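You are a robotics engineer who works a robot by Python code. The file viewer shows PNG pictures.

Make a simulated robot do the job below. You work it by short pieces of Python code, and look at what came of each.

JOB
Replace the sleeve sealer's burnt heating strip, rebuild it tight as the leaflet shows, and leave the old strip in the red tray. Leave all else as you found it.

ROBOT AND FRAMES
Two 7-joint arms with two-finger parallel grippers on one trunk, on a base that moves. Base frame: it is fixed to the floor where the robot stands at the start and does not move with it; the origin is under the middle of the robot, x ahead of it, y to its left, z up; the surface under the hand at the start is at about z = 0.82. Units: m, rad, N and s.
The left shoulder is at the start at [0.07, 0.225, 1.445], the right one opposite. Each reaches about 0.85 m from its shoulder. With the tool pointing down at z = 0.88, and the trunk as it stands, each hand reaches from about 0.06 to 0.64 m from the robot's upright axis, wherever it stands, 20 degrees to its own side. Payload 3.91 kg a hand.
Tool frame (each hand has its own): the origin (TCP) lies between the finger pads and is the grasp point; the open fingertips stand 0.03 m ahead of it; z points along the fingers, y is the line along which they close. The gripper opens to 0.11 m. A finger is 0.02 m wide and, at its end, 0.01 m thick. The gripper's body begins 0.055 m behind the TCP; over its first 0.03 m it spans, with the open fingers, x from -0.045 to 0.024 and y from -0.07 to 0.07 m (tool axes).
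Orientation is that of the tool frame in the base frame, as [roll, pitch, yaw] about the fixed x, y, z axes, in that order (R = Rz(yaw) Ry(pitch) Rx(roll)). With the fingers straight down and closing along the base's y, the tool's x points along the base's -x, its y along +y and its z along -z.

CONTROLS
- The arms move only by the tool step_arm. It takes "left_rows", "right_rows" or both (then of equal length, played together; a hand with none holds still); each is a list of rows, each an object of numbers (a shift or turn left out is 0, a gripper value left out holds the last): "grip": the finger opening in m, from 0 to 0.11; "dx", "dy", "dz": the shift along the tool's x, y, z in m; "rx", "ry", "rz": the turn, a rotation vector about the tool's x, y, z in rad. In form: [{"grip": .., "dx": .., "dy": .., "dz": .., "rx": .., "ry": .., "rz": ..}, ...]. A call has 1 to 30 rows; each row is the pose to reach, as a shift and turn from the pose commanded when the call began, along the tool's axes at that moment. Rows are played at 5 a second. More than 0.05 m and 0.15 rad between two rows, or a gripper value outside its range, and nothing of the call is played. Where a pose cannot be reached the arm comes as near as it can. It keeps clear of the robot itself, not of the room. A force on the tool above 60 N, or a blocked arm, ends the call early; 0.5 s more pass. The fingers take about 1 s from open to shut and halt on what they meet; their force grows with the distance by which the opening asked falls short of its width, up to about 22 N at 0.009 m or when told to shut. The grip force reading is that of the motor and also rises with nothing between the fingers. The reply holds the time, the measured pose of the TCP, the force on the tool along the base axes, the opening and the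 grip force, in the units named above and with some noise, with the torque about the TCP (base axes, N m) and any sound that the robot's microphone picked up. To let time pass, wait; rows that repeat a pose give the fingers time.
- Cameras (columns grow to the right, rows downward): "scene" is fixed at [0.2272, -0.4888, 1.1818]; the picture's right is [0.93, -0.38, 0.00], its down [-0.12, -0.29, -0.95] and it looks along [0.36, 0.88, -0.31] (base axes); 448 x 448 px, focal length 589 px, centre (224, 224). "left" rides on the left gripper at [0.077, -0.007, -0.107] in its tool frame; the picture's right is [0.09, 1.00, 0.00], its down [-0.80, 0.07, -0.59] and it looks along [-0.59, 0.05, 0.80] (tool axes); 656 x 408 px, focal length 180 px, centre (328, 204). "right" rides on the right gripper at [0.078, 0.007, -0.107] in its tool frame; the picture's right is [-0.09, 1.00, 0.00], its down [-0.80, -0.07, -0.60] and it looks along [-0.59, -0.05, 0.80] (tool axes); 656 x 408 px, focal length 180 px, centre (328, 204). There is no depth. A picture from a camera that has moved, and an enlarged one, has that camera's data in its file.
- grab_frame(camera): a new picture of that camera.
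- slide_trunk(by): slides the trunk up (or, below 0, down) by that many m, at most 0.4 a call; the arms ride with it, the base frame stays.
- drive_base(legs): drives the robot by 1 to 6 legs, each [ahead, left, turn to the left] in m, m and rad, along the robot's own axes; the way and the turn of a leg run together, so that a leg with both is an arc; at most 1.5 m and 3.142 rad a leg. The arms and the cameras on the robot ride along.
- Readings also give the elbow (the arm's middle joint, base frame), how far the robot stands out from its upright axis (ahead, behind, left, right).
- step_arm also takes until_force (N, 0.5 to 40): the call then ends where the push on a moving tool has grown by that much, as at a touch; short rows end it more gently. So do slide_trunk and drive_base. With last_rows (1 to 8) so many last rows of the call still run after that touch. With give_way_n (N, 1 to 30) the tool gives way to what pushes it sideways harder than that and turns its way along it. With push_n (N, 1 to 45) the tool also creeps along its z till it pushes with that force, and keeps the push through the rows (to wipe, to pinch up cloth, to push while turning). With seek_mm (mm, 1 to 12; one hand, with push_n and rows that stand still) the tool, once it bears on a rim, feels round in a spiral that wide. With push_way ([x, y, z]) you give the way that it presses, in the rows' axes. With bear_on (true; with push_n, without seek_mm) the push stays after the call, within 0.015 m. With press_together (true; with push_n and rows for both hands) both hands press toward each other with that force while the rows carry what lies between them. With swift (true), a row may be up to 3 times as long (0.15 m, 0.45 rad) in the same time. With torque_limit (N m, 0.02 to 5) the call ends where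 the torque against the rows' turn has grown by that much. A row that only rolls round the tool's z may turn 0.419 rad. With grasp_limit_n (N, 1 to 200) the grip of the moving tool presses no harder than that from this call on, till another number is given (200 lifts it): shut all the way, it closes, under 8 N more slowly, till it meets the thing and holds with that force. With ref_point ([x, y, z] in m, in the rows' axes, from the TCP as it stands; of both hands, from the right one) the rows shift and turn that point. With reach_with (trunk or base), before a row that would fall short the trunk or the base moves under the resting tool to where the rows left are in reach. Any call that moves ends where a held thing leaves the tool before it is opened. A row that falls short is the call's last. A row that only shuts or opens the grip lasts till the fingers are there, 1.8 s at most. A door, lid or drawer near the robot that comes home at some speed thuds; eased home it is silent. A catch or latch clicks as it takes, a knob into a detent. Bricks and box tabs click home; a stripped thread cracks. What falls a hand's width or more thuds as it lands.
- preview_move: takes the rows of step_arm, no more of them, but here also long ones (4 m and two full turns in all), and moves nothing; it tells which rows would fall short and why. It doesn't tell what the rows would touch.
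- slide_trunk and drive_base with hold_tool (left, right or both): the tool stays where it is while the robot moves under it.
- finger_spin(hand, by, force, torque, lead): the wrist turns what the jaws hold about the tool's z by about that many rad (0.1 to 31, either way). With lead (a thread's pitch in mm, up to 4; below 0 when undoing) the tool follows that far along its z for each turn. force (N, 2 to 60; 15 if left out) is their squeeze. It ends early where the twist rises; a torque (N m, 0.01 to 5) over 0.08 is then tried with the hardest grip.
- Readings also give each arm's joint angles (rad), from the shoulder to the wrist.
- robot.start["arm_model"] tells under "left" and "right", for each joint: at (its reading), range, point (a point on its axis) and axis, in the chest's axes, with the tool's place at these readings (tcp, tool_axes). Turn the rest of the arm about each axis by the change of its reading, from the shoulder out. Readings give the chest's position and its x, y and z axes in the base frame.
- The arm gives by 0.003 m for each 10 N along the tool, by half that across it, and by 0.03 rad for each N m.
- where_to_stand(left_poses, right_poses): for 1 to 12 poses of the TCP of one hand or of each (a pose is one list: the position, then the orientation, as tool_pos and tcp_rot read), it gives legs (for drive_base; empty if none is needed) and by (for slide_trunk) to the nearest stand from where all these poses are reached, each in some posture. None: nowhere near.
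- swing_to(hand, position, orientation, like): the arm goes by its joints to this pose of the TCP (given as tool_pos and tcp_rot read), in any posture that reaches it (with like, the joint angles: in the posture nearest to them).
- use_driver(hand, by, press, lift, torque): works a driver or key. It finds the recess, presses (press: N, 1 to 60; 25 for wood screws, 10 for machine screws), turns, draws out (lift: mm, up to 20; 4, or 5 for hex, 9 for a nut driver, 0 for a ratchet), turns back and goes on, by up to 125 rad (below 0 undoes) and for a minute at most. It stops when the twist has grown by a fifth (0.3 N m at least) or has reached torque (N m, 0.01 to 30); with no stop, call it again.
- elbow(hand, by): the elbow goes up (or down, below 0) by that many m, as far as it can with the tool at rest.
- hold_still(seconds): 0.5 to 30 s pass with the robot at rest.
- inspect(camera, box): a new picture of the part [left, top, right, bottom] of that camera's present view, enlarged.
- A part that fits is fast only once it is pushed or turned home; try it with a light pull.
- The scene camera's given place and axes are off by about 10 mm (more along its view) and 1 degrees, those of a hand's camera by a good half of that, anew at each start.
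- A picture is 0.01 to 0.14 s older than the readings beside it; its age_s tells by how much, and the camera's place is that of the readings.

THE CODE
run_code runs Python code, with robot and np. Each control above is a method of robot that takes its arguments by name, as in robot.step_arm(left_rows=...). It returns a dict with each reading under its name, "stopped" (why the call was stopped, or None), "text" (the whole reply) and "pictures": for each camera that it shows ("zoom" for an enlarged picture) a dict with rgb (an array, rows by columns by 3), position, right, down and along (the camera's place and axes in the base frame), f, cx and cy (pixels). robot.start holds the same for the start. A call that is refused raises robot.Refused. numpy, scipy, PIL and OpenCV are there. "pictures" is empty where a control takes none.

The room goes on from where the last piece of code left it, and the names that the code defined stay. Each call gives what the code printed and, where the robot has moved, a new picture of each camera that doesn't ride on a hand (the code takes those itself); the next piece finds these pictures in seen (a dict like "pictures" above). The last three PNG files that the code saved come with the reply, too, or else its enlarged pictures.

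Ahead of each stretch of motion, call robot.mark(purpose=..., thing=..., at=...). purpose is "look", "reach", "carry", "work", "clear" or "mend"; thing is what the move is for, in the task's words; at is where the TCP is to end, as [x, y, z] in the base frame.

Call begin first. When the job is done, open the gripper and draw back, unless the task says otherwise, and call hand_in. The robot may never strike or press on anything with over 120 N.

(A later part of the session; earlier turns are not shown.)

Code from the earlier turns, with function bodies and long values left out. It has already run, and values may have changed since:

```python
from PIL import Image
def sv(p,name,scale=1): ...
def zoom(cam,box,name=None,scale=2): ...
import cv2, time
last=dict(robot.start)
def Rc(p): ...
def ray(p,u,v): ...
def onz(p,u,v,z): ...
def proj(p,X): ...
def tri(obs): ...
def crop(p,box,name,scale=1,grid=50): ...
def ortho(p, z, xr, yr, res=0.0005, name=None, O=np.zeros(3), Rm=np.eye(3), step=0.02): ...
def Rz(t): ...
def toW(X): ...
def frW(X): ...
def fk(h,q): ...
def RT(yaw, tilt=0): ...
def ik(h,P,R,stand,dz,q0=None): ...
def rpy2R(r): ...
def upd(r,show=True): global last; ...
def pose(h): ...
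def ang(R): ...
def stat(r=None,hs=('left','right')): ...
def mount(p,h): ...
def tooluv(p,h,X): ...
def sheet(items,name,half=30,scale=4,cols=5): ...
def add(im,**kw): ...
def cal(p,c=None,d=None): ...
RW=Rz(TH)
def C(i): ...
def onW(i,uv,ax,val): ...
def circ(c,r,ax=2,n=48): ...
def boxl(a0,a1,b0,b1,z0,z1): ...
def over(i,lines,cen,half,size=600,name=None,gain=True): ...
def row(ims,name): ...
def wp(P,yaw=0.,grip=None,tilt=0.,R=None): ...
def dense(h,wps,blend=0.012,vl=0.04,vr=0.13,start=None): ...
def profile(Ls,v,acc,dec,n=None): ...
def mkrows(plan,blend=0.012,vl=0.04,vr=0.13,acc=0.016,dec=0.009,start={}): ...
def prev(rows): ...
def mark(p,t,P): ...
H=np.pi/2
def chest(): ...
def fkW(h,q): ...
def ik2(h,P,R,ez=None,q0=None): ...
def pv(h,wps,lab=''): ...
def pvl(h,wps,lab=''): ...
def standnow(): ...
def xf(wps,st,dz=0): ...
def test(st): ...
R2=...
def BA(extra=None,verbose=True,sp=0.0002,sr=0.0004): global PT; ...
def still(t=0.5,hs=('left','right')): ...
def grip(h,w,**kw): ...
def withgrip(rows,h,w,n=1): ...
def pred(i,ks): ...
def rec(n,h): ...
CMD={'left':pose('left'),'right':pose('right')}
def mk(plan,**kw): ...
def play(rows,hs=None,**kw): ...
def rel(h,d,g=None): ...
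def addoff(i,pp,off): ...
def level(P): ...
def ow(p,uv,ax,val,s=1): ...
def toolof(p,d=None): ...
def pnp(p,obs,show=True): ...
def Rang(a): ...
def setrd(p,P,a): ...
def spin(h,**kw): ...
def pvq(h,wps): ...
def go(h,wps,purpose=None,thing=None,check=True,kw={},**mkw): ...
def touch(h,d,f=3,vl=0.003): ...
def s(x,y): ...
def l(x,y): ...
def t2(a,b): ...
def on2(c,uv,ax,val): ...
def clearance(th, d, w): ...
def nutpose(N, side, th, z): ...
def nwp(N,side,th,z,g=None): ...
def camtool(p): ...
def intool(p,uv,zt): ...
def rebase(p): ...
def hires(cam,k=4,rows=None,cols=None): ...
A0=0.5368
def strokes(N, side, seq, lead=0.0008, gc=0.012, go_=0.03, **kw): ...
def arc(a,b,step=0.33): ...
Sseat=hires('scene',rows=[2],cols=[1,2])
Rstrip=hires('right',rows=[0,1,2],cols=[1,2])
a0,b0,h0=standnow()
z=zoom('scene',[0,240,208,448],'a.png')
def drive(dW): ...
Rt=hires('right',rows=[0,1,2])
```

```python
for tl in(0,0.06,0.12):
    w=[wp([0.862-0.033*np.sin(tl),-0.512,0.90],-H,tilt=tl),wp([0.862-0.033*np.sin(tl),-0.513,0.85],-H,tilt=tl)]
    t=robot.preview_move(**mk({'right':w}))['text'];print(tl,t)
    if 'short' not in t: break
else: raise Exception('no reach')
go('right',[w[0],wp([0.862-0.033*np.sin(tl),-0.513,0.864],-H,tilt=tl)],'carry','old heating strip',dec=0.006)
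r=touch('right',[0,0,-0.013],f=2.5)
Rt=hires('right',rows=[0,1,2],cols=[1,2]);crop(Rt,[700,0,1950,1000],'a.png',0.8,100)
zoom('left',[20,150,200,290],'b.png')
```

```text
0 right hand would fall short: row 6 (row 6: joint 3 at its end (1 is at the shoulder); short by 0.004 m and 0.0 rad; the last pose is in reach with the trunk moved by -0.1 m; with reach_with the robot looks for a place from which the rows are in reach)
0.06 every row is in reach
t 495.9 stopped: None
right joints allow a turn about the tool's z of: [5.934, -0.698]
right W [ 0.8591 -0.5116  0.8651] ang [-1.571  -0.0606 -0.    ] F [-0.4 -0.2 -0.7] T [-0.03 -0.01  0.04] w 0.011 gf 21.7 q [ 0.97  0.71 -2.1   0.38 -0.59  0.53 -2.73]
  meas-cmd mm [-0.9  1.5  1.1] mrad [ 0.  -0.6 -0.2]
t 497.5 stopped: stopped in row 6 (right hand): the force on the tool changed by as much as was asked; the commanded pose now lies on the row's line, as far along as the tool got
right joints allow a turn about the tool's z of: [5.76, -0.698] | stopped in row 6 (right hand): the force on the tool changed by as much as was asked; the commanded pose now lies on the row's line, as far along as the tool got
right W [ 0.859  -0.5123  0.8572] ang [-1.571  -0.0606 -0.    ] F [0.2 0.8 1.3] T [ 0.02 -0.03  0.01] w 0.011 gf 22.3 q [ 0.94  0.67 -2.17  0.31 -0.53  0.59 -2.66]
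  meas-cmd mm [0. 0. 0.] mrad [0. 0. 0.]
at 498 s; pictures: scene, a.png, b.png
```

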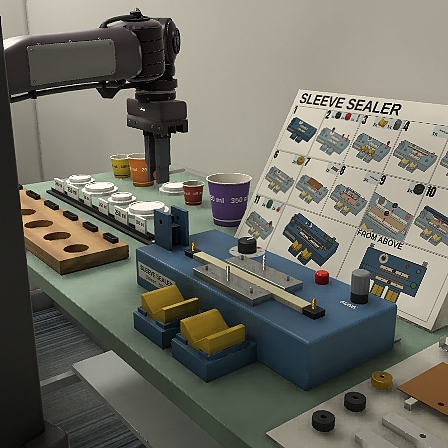

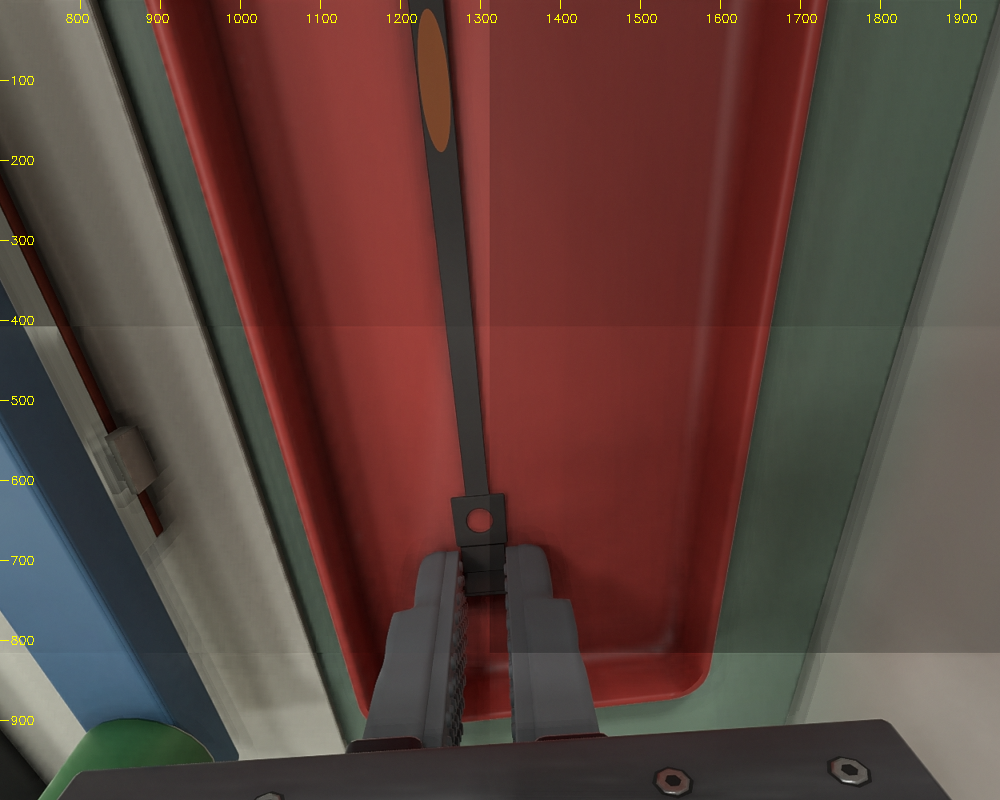

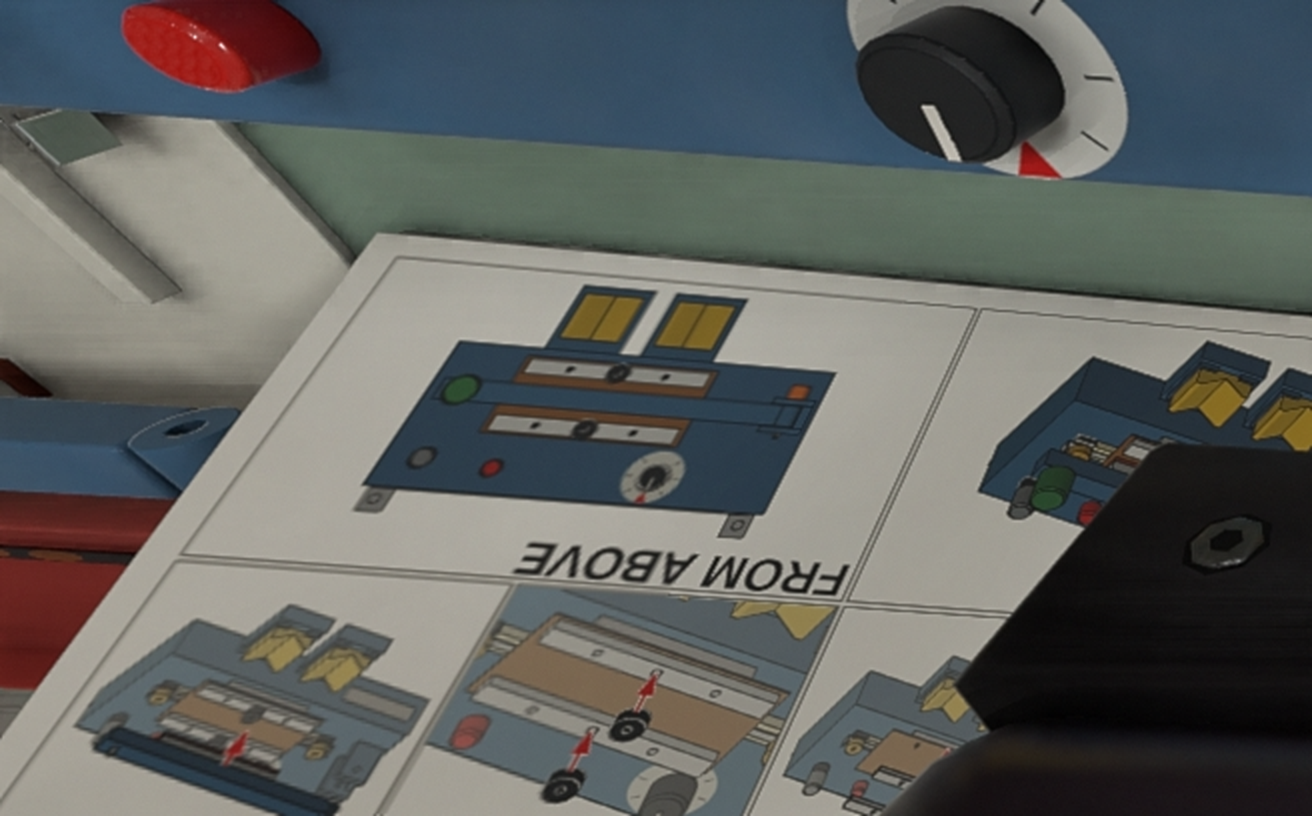

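```python
z=zoom('left',[0,270,130,370]);Image.fromarray(np.rot90(z['rgb'],2)).resize((1312,816),Image.LANCZOS).save('a.png')
mark('clear','old heating strip',[0.86,-0.505,0.945])
grip('right',0.022)
go('right',[wp([0.859,-0.512,0.89],-H,tilt=0.05),wp([0.85,-0.49,0.945],-H)],dec=0.012)
Rt=hires('right',rows=[0,1,2],cols=[0,1,2]);crop(Rt,[300,0,1950,1000],'b.png',0.8,100)
mark('reach','new heating strip',[0.75,-0.49,0.945])
drive([-0.103,-0.004])
Rs=hires('right',rows=[0,1,2],cols=[0,1,2]);ortho(C(Rs),0.8305,(0.62,0.72),(-0.52,-0.36),0.00015,'c.png',Rm=RW,step=0.005)
```

```text
t 498.3 stopped: None
right joints allow a turn about the tool's z of: [5.76, -0.698]
right W [ 0.8611 -0.5132  0.8574] ang [-1.571  -0.0606 -0.    ] F [ 0.9 -0.1 -0.1] T [-0.    0.03 -0.05] w 0.0219 gf 0.0 q [ 0.93  0.66 -2.18  0.29 -0.52  0.61 -2.65]
  meas-cmd mm [ 2.1 -0.9  0.2] mrad [0. 0. 0.]
t 500.6 stopped: None
right joints allow a turn about the tool's z of: [6.283, -0.524]
right W [ 0.8505 -0.4901  0.9454] ang [-1.571  -0.0006 -0.    ] F [ 0.3 -0.4 -0.1] T [-0.02  0.01  0.  ] w 0.0219 gf 0.1 q [ 1.29  0.98 -2.12  0.9  -0.83  0.31 -2.76]
  meas-cmd mm [ 0.5 -0.1  0.4] mrad [-0.  -0.6 -0.2]
t 502.4 stopped: None
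left W [0.4743 0.2731 0.982 ] ang [-0.0008 -0.001   0.0036] F [ 0.9 -0.2 -0.3] T [0.01 0.02 0.01] w 0.0166 gf 22.0 q [-0.05  0.07 -0.03  1.75  0.48 -1.71 -0.73]
right W [ 0.7444 -0.496   0.9466] ang [-1.571  -0.0026 -0.    ] F [ 0.7  1.1 -0.4] T [-0.01  0.02  0.01] w 0.0219 gf 0.0 q [ 1.29  0.98 -2.12  0.9  -0.83  0.32 -2.76]
stand (np.float64(0.14291041568108), np.float64(-0.1062332955803448), np.float64(0.29561555859446864))
at 503 s; pictures: scene, a.png, b.png, c.png
```

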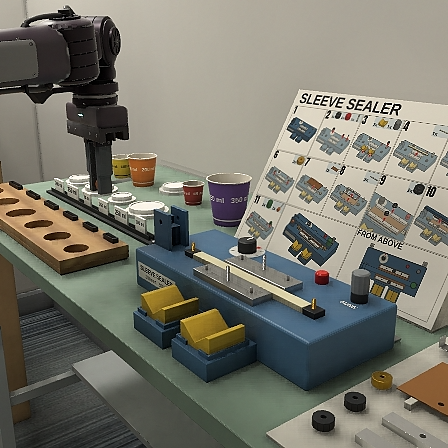

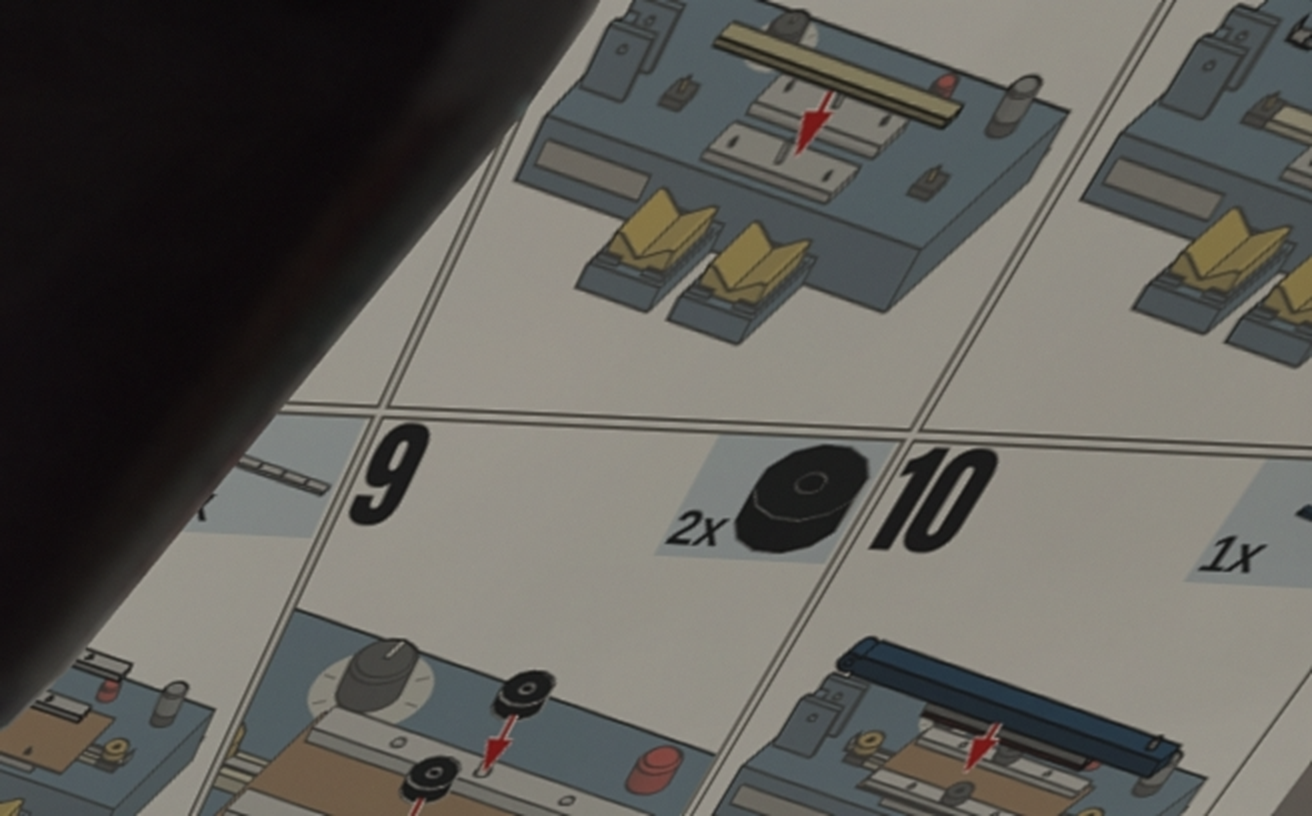

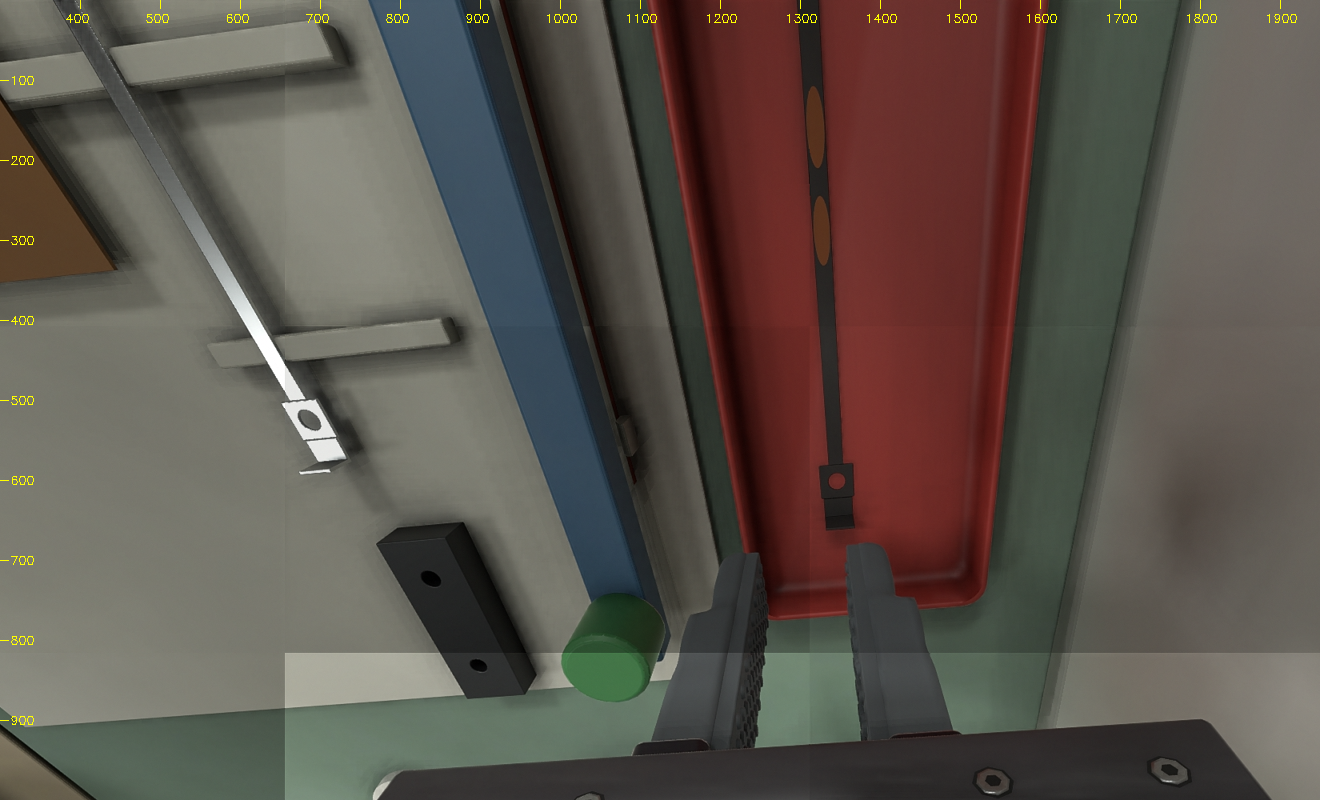

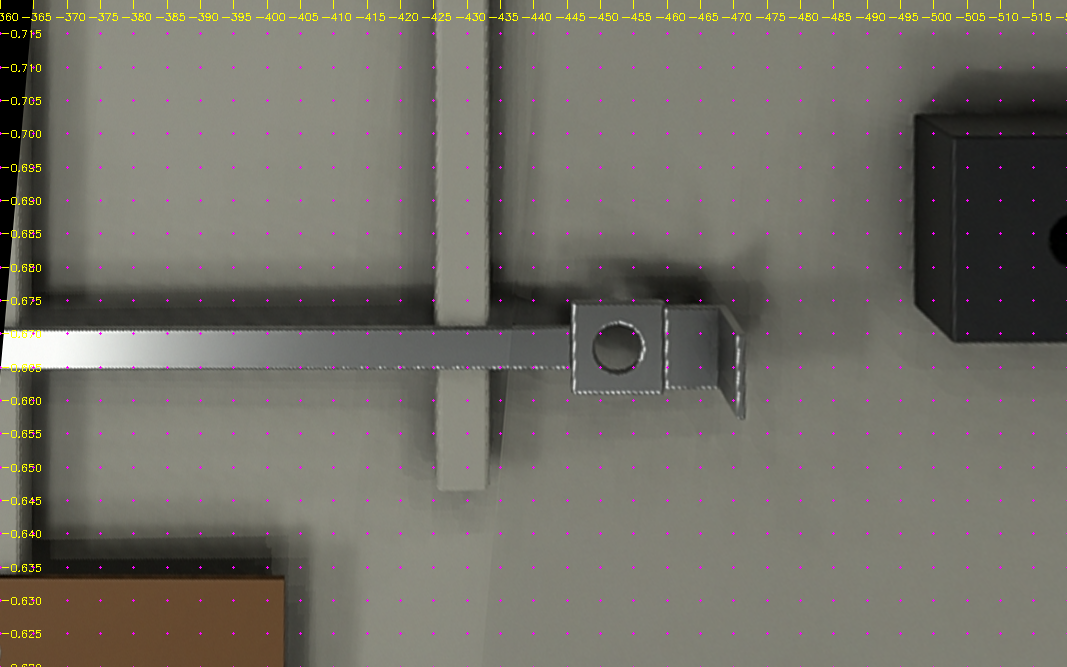

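```python
go('right',[wp([0.675,-0.473,0.925],-H),wp([0.668,-0.4712,0.89],-H),wp([0.668,-0.4712,0.862],-H)],'reach','new heating strip',blend=0.008,dec=0.003)
Rs=hires('right',rows=[0,1,2],cols=[1,2]);crop(Rs,[1100,500,1550,850],'a.png',2.5,50)
ortho(C(Rs),0.8305,(0.64,0.70),(-0.49,-0.36),0.00012,'c.png',Rm=RW,step=0.005)
```

```text
t 505.5 stopped: None
right joints allow a turn about the tool's z of: [6.283, -0.524]
right W [ 0.6694 -0.4697  0.8626] ang [-1.571  -0.0006 -0.    ] F [ 0.1 -0.4  0.5] T [ 0.04 -0.   -0.01] w 0.0219 gf 0.0 q [ 1.09  1.01 -2.09  1.07 -0.61  0.16 -2.63]
  meas-cmd mm [1.4 1.5 0.6] mrad [ 0.  -0.6 -0.2]
at 505 s; pictures: scene, a.png, c.png
```

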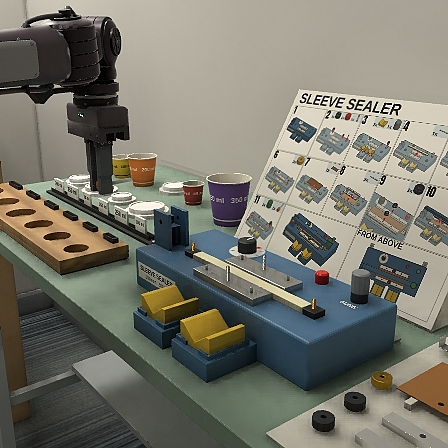

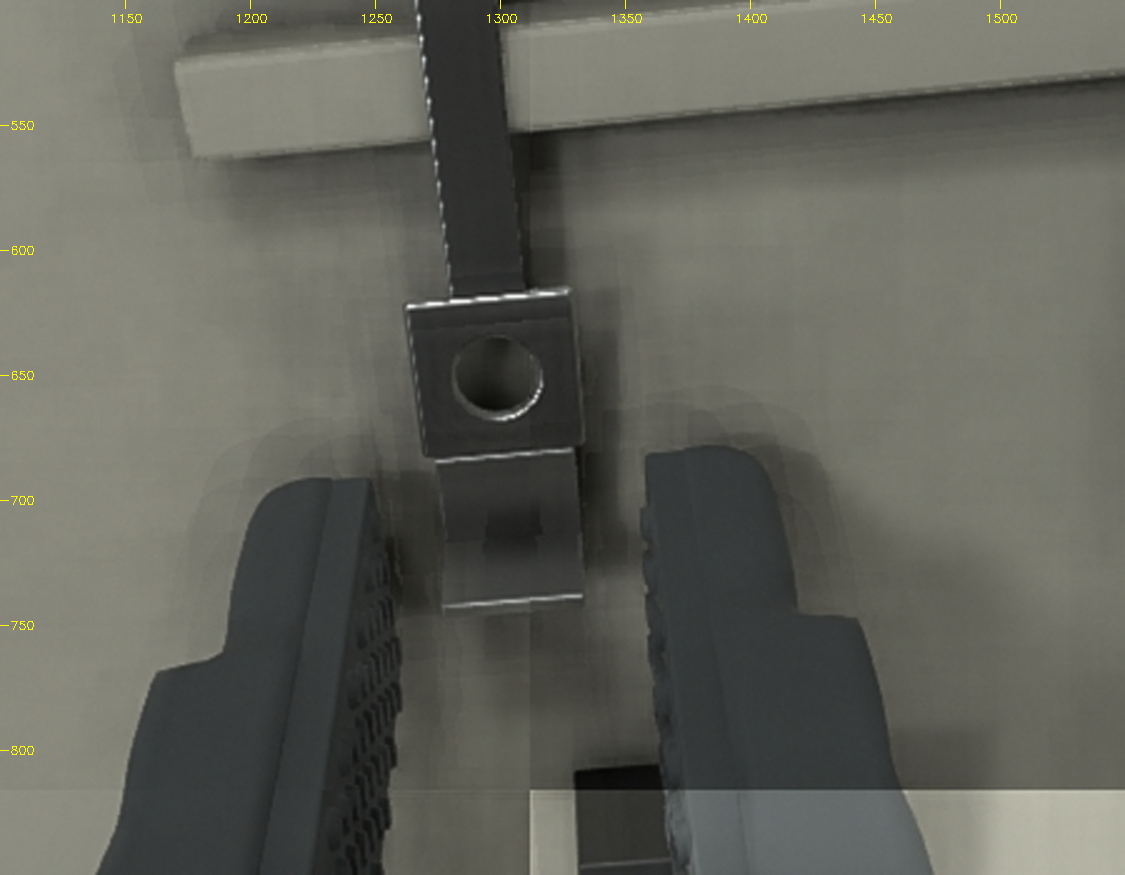

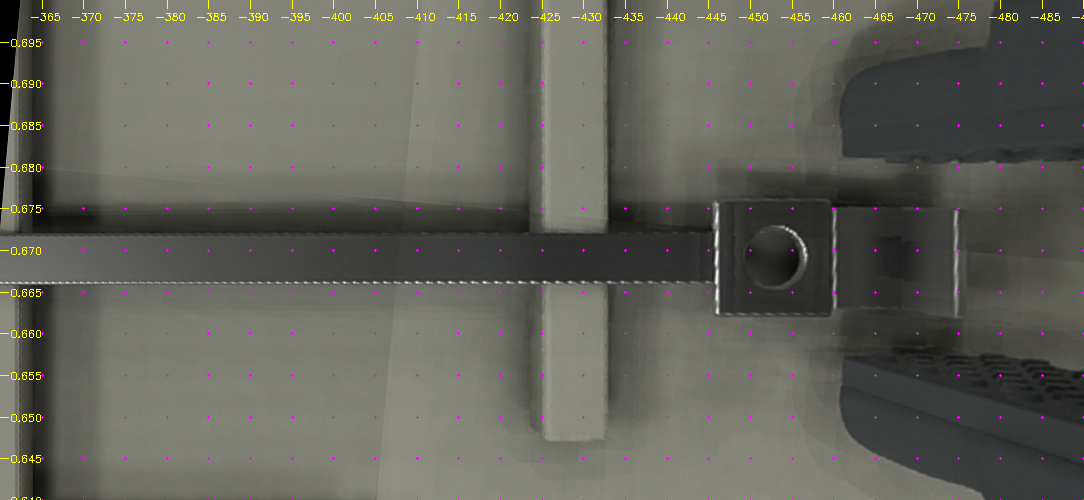

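```python
mark('reach','new heating strip',toW(CMD['right'][0]))
grip('right',0.0);Rs1=hires('right',rows=[0,1,2],cols=[1,2])
assert 0.0095<last['right_grip_width']<0.0125
go('right',[wp([0.668,-0.4712,0.895],-H),wp([0.55,-0.46,0.955],-H),wp([A0,-0.36,0.96],-H),wp([A0,-0.15,0.957],-H),wp([A0,-0.1353,0.938],-H)],'carry','new heating strip',blend=0.012,dec=0.004)
def look():
    global Rh,Lh,Sh
    upd(robot.hold_still(seconds=0.5),False)
    Rh=hires('right',rows=[0,1,2],cols=[1,2]);Lh=hires('left',rows=[1,2],cols=[0,1]);Sh=hires('scene',rows=[1,2],cols=[1,2,3])
look()
crop(Sh,[650,850,1400,1340],'a.png',1.8,50);crop(Lh,[650,660,1000,900],'b.png',3.5,20);row([Rstrip['rgb'][0:900,1100:1500],Rs1['rgb'][0:900,1100:1500],Rh['rgb'][0:900,1100:1500]],'c.png')
```

```text
t 506.2 stopped: None
right joints allow a turn about the tool's z of: [6.283, -0.524]
right W [ 0.6687 -0.4717  0.8619] ang [-1.571  -0.0006  0.002 ] F [0.1 0.2 0.3] T [-0.01 -0.02  0.03] w 0.0113 gf 22.0 q [ 1.09  1.01 -2.09  1.07 -0.61  0.16 -2.63]
  meas-cmd mm [ 0.8 -0.4 -0.1] mrad [ 2.  -0.6 -0.2]
t 511.1 stopped: None
right joints allow a turn about the tool's z of: [5.061, -1.396]
right W [ 0.5384 -0.1343  0.9388] ang [-1.571  -0.0006 -0.    ] F [ 0.   0.  -0.6] T [-0.02 -0.01  0.02] w 0.0113 gf 21.8 q [ 1.21  0.63 -1.96  1.73 -1.01 -0.38 -1.79]
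  meas-cmd mm [1.6 1.  0.8] mrad [ 0.  -0.6 -0.2]
at 512 s; pictures: scene, a.png, b.png, c.png
```

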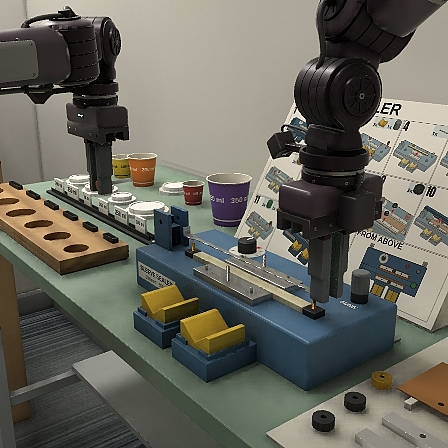

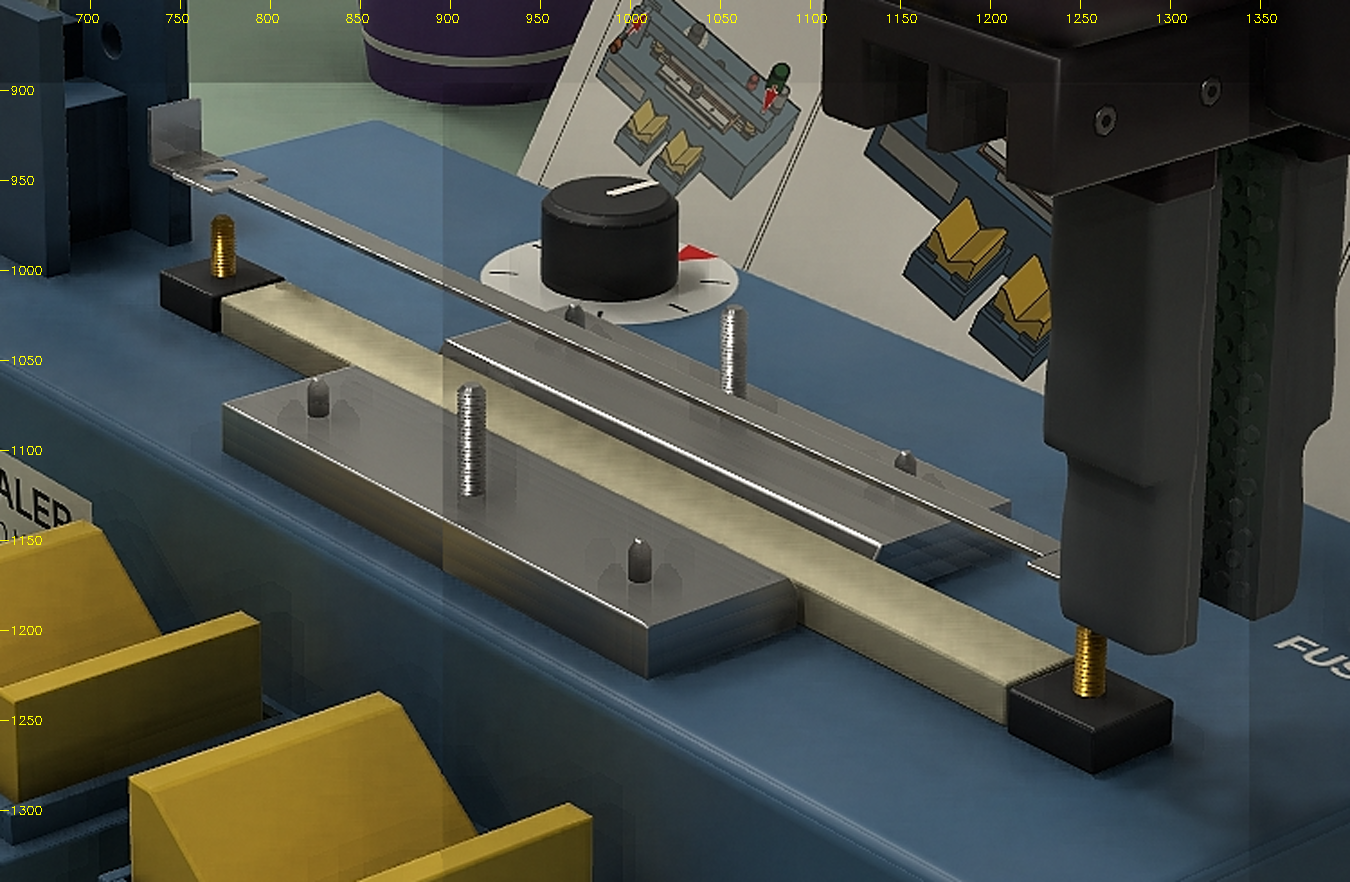

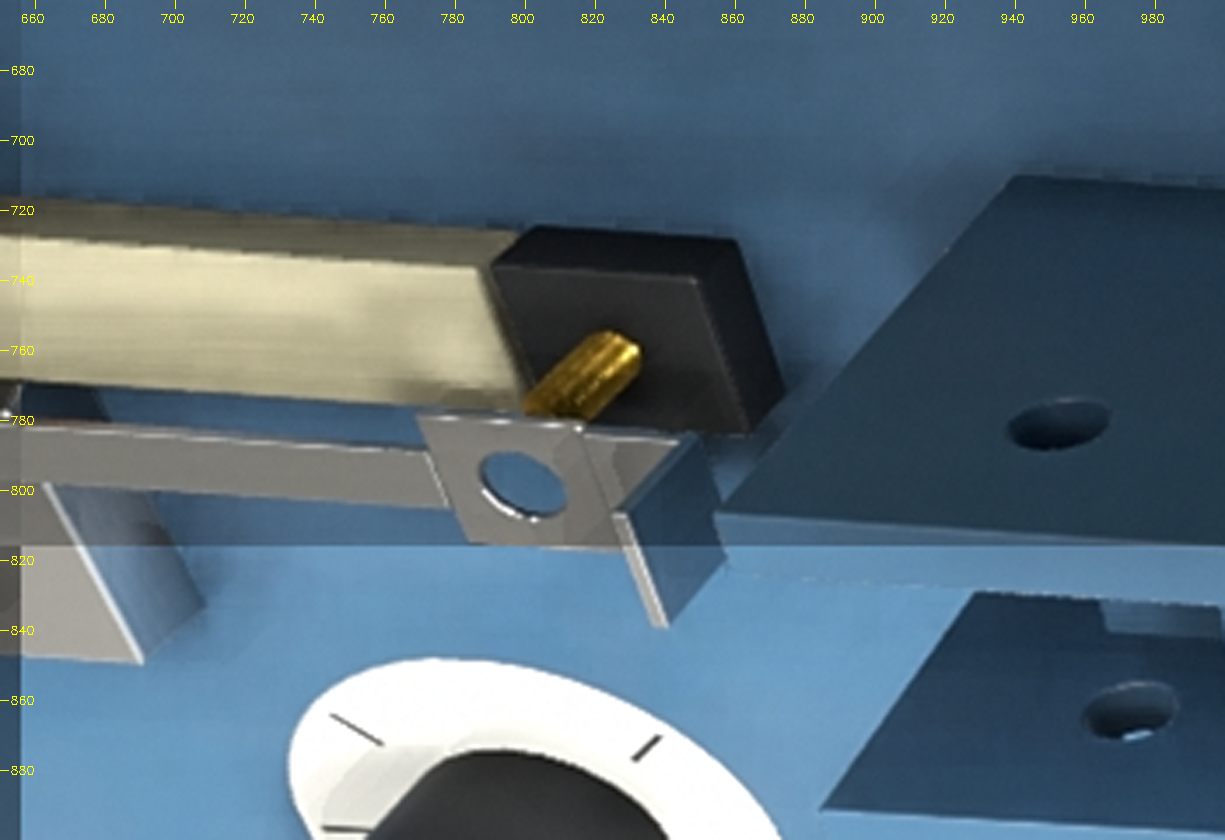

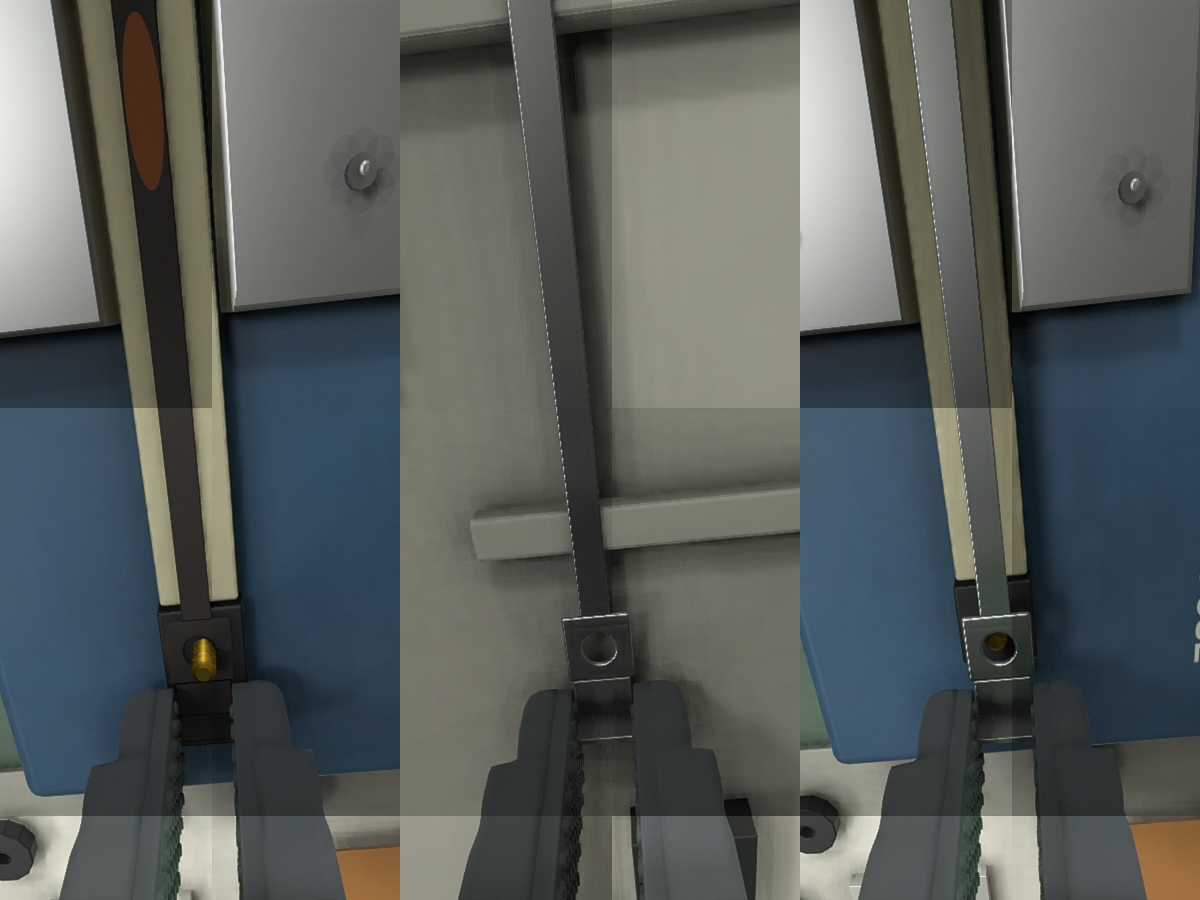

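```python
def t3(l,s_): X,e=tri([(C(Lh),*l),(C(Sh),*s_)]);return toW(X),e
hl=t3((799.4,798.9),(772.8,947.8));sb=t3((826.3,760.6),(773.9,1001));pc_=t3((848.9,739.4),(739.4,1002.2))
print('far hole',hl,'stud base',sb,'post corner',pc_,'diff',(hl[0]-sb[0])*1000,(hl[0]-pc_[0]-[0.009,-0.009,0])*1000)
X=intool(Rh,(1299,649.5),0.032);print('near hole tool',X,'W',toW(Rh['tp']+Rh['tR']@X))
print('old hole tool',intool(Rstrip,(1299.5,650),0.032))
print('pinBR',onW(Rh,(1435,186),2,0.8955),'ref',onW(Rstrip,(1466,168),2,0.8955),'insul corner',onW(Rh,(1100+229,577),2,0.887),onW(Rstrip,(1100+239,598),2,0.887))
crop(Rh,[1240,590,1360,700],'a.png',7,20)
```

```text
far hole (array([0.5377, 0.1199, 0.9065]), [0.1, 0.1]) stud base (array([0.5363, 0.118 , 0.8871]), [0.3, 0.3]) post corner (array([0.5278, 0.1272, 0.886 ]), [0.1, 0.1]) diff [ 1.4054  1.8894 19.4643] [ 0.8447  1.7037 20.5224]
near hole tool [ 0.0173 -0.0001  0.032 ] W [ 0.5383 -0.1172  0.9068]
old hole tool [ 0.0171 -0.0001  0.032 ]
pinBR [ 0.5675 -0.0449  0.8955] ref [ 0.5673 -0.0457  0.8955] insul corner [ 0.5457 -0.1091  0.887 ] [ 0.5456 -0.1082  0.887 ]
at 512 s; pictures: a.png
```

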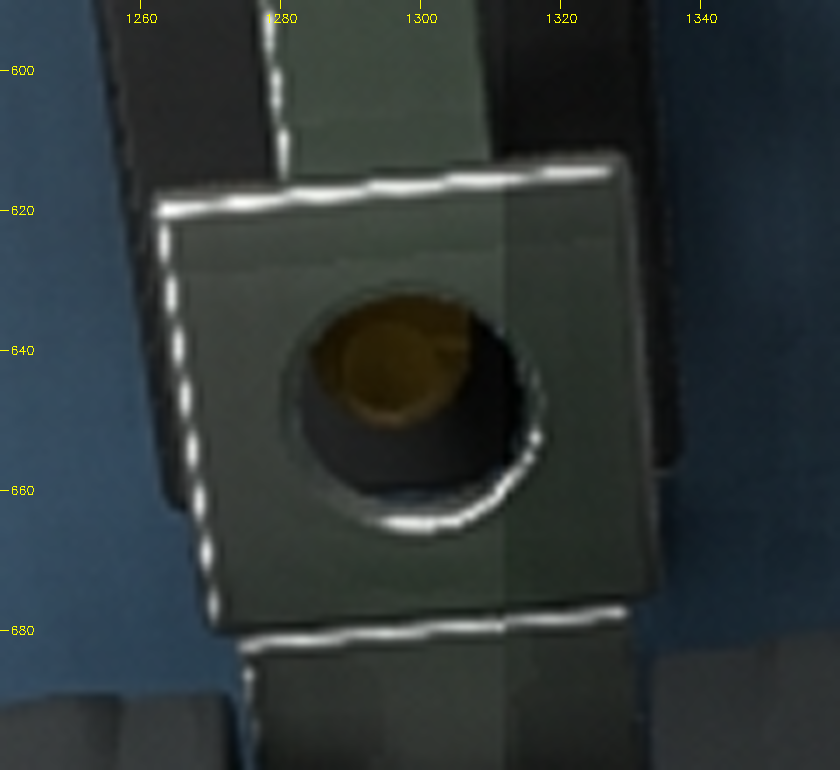

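```python
print('near stud tool',intool(Rh,(1295.5,643),0.9388-0.8985))
mark('carry','new heating strip',[A0,-0.1357,0.92])
r=play(mk({'right':[wp([A0,-0.1357,0.935],-H),wp([A0,-0.1357,0.9275],-H)]},vl=0.002,acc=0.001,dec=0.001,blend=0.001),until_force=3)
look()
crop(Sh,[650,850,1400,1340],'a.png',1.8,50);crop(Lh,[700,680,950,860],'b.png',4.5,20);crop(Rh,[1220,570,1380,720],'c.png',5,20)
```

```text
near stud tool [ 0.0153 -0.0012  0.0403]
t 513.5 stopped: None
right joints allow a turn about the tool's z of: [5.236, -1.396]
right W [ 0.5372 -0.1349  0.9283] ang [-1.571  -0.0006 -0.002 ] F [-0.  -1.1  0.1] T [-0.02  0.03 -0.07] w 0.0113 gf 21.6 q [ 1.19  0.62 -1.97  1.7  -0.98 -0.39 -1.81]
  meas-cmd mm [0.4 0.8 0.8] mrad [-2.  -0.6 -0.2]
at 514 s; pictures: scene, a.png, b.png, c.png
```

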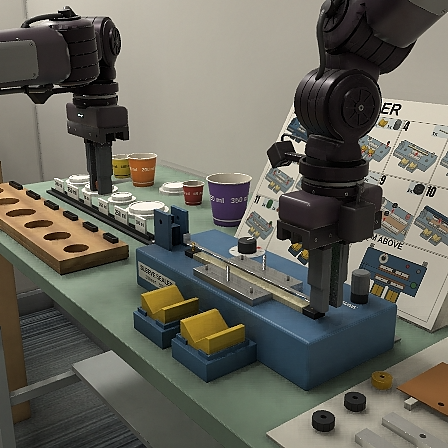

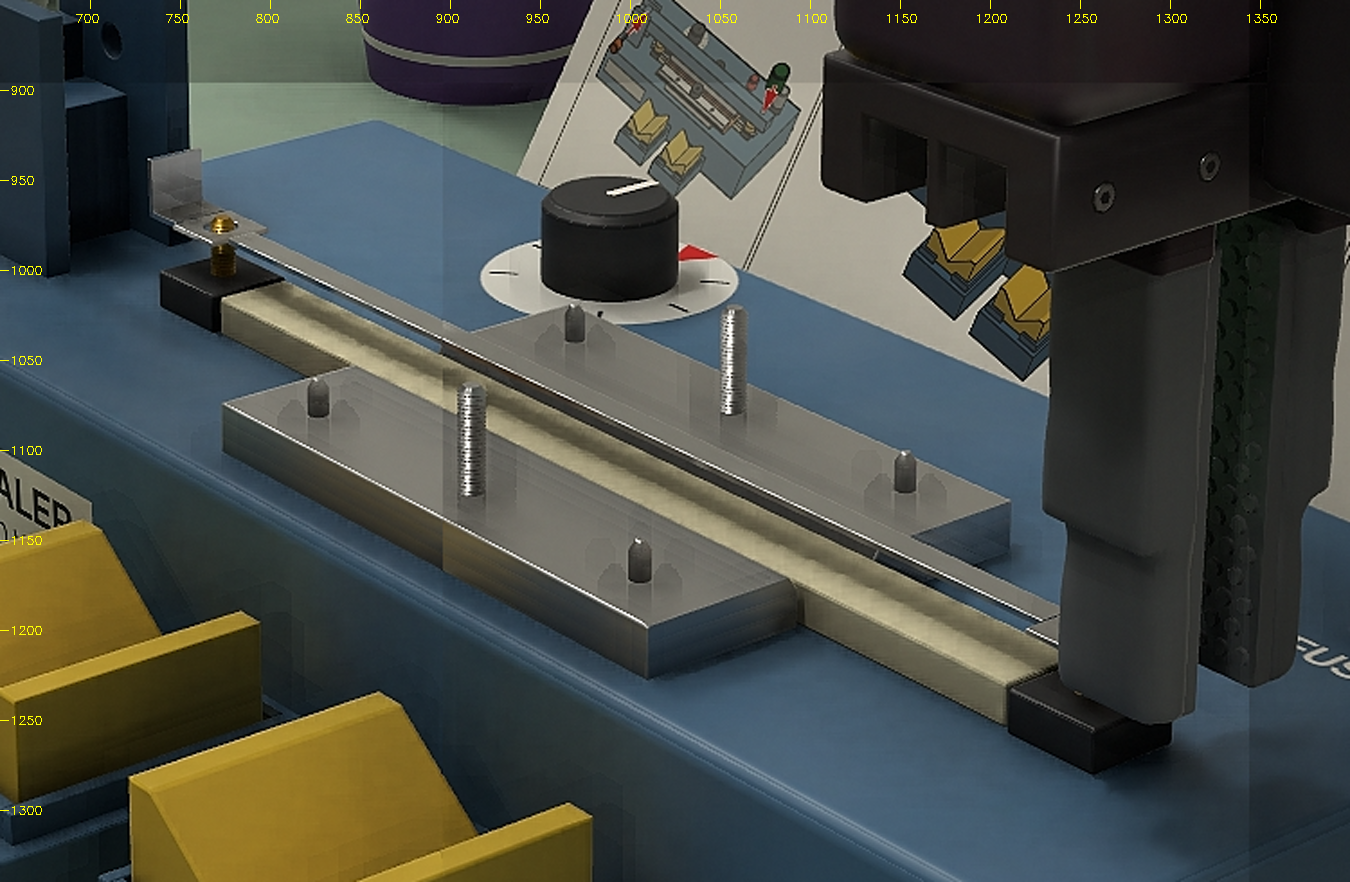

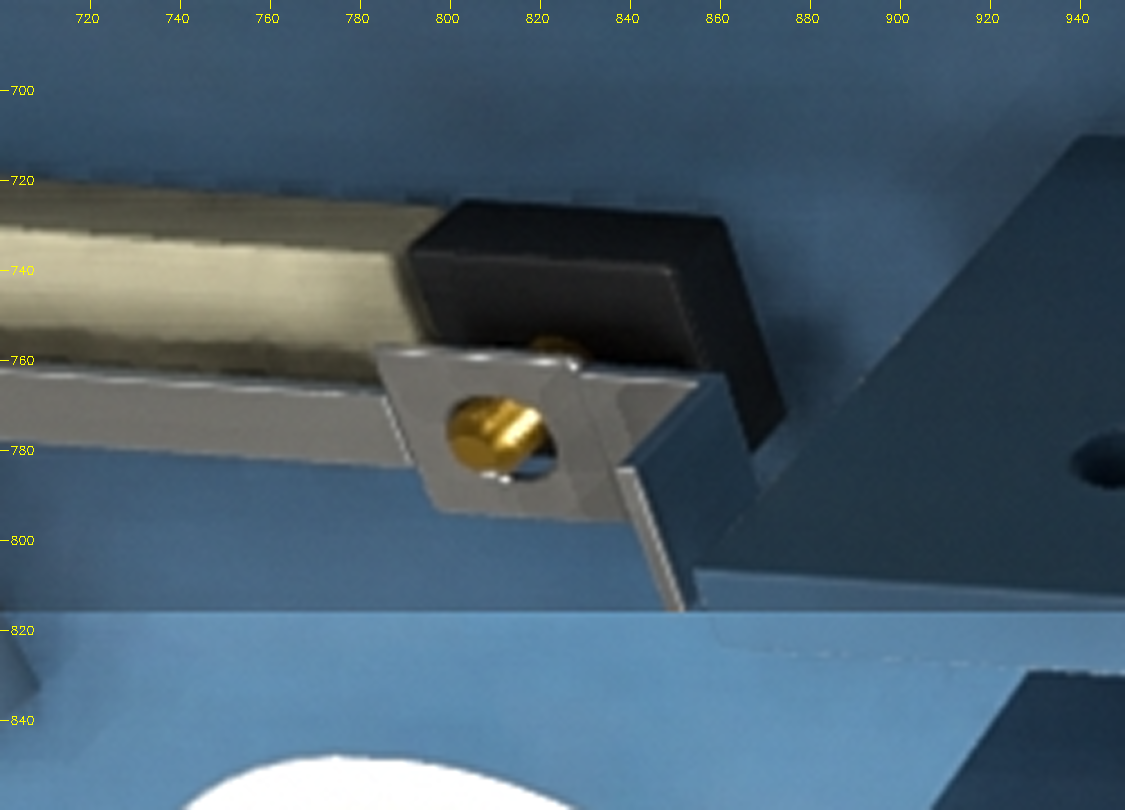

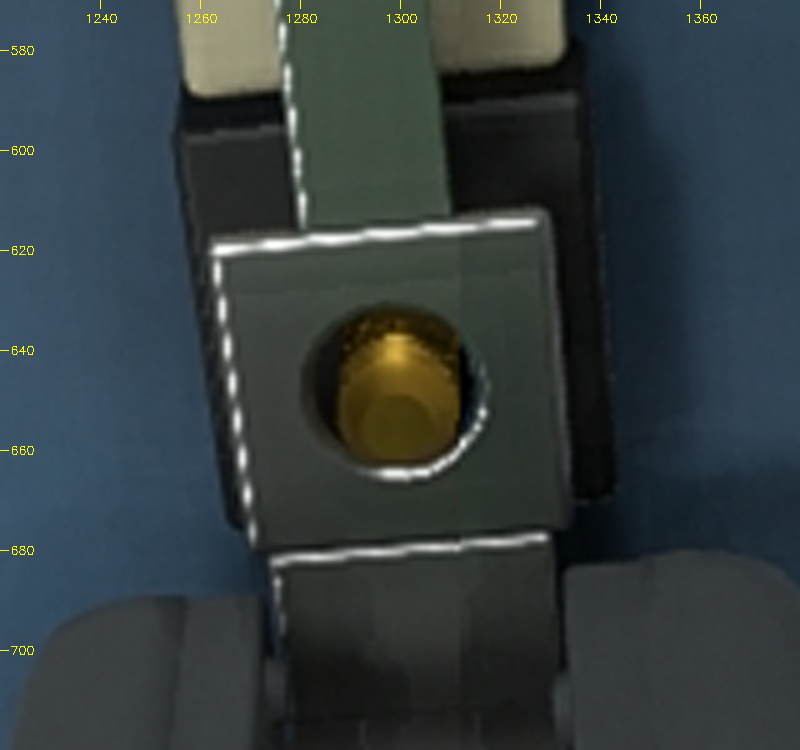

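```python
r=play(mk({'right':[rel('right',[0,-0.0005,-0.011])]},vl=0.002,acc=0.001,dec=0.001),until_force=4)
look()
row([np.vstack([cv2.resize(p['rgb'][940:1050,720:840],None,fx=4,fy=4,interpolation=cv2.INTER_CUBIC) for p in(Sseat,Sh)]),np.vstack([cv2.resize(p['rgb'][1170:1280,1130:1330],None,fx=4,fy=4,interpolation=cv2.INTER_CUBIC) for p in(Sseat,Sh)])],'a.png');crop(Lh,[700,680,950,860],'b.png',4.5,20);crop(Rh,[1220,570,1380,720],'c.png',5,20)
```

```text
t 516.2 stopped: stopped in row 8 (right hand): the force on the tool changed by as much as was asked; the commanded pose now lies on the row's line, as far along as the tool got
right joints allow a turn about the tool's z of: [6.283, -1.396] | stopped in row 8 (right hand): the force on the tool changed by as much as was asked; the commanded pose now lies on the row's line, as far along as the tool got
right W [ 0.5364 -0.1352  0.9186] ang [-1.571  -0.0006 -0.    ] F [-0.2 -0.  -0.7] T [-0.06  0.01 -0.03] w 0.0113 gf 22.0 q [ 1.17  0.61 -1.97  1.68 -0.96 -0.39 -1.83]
  meas-cmd mm [0. 0. 0.] mrad [0. 0. 0.]
at 517 s; pictures: scene, a.png, b.png, c.png
```

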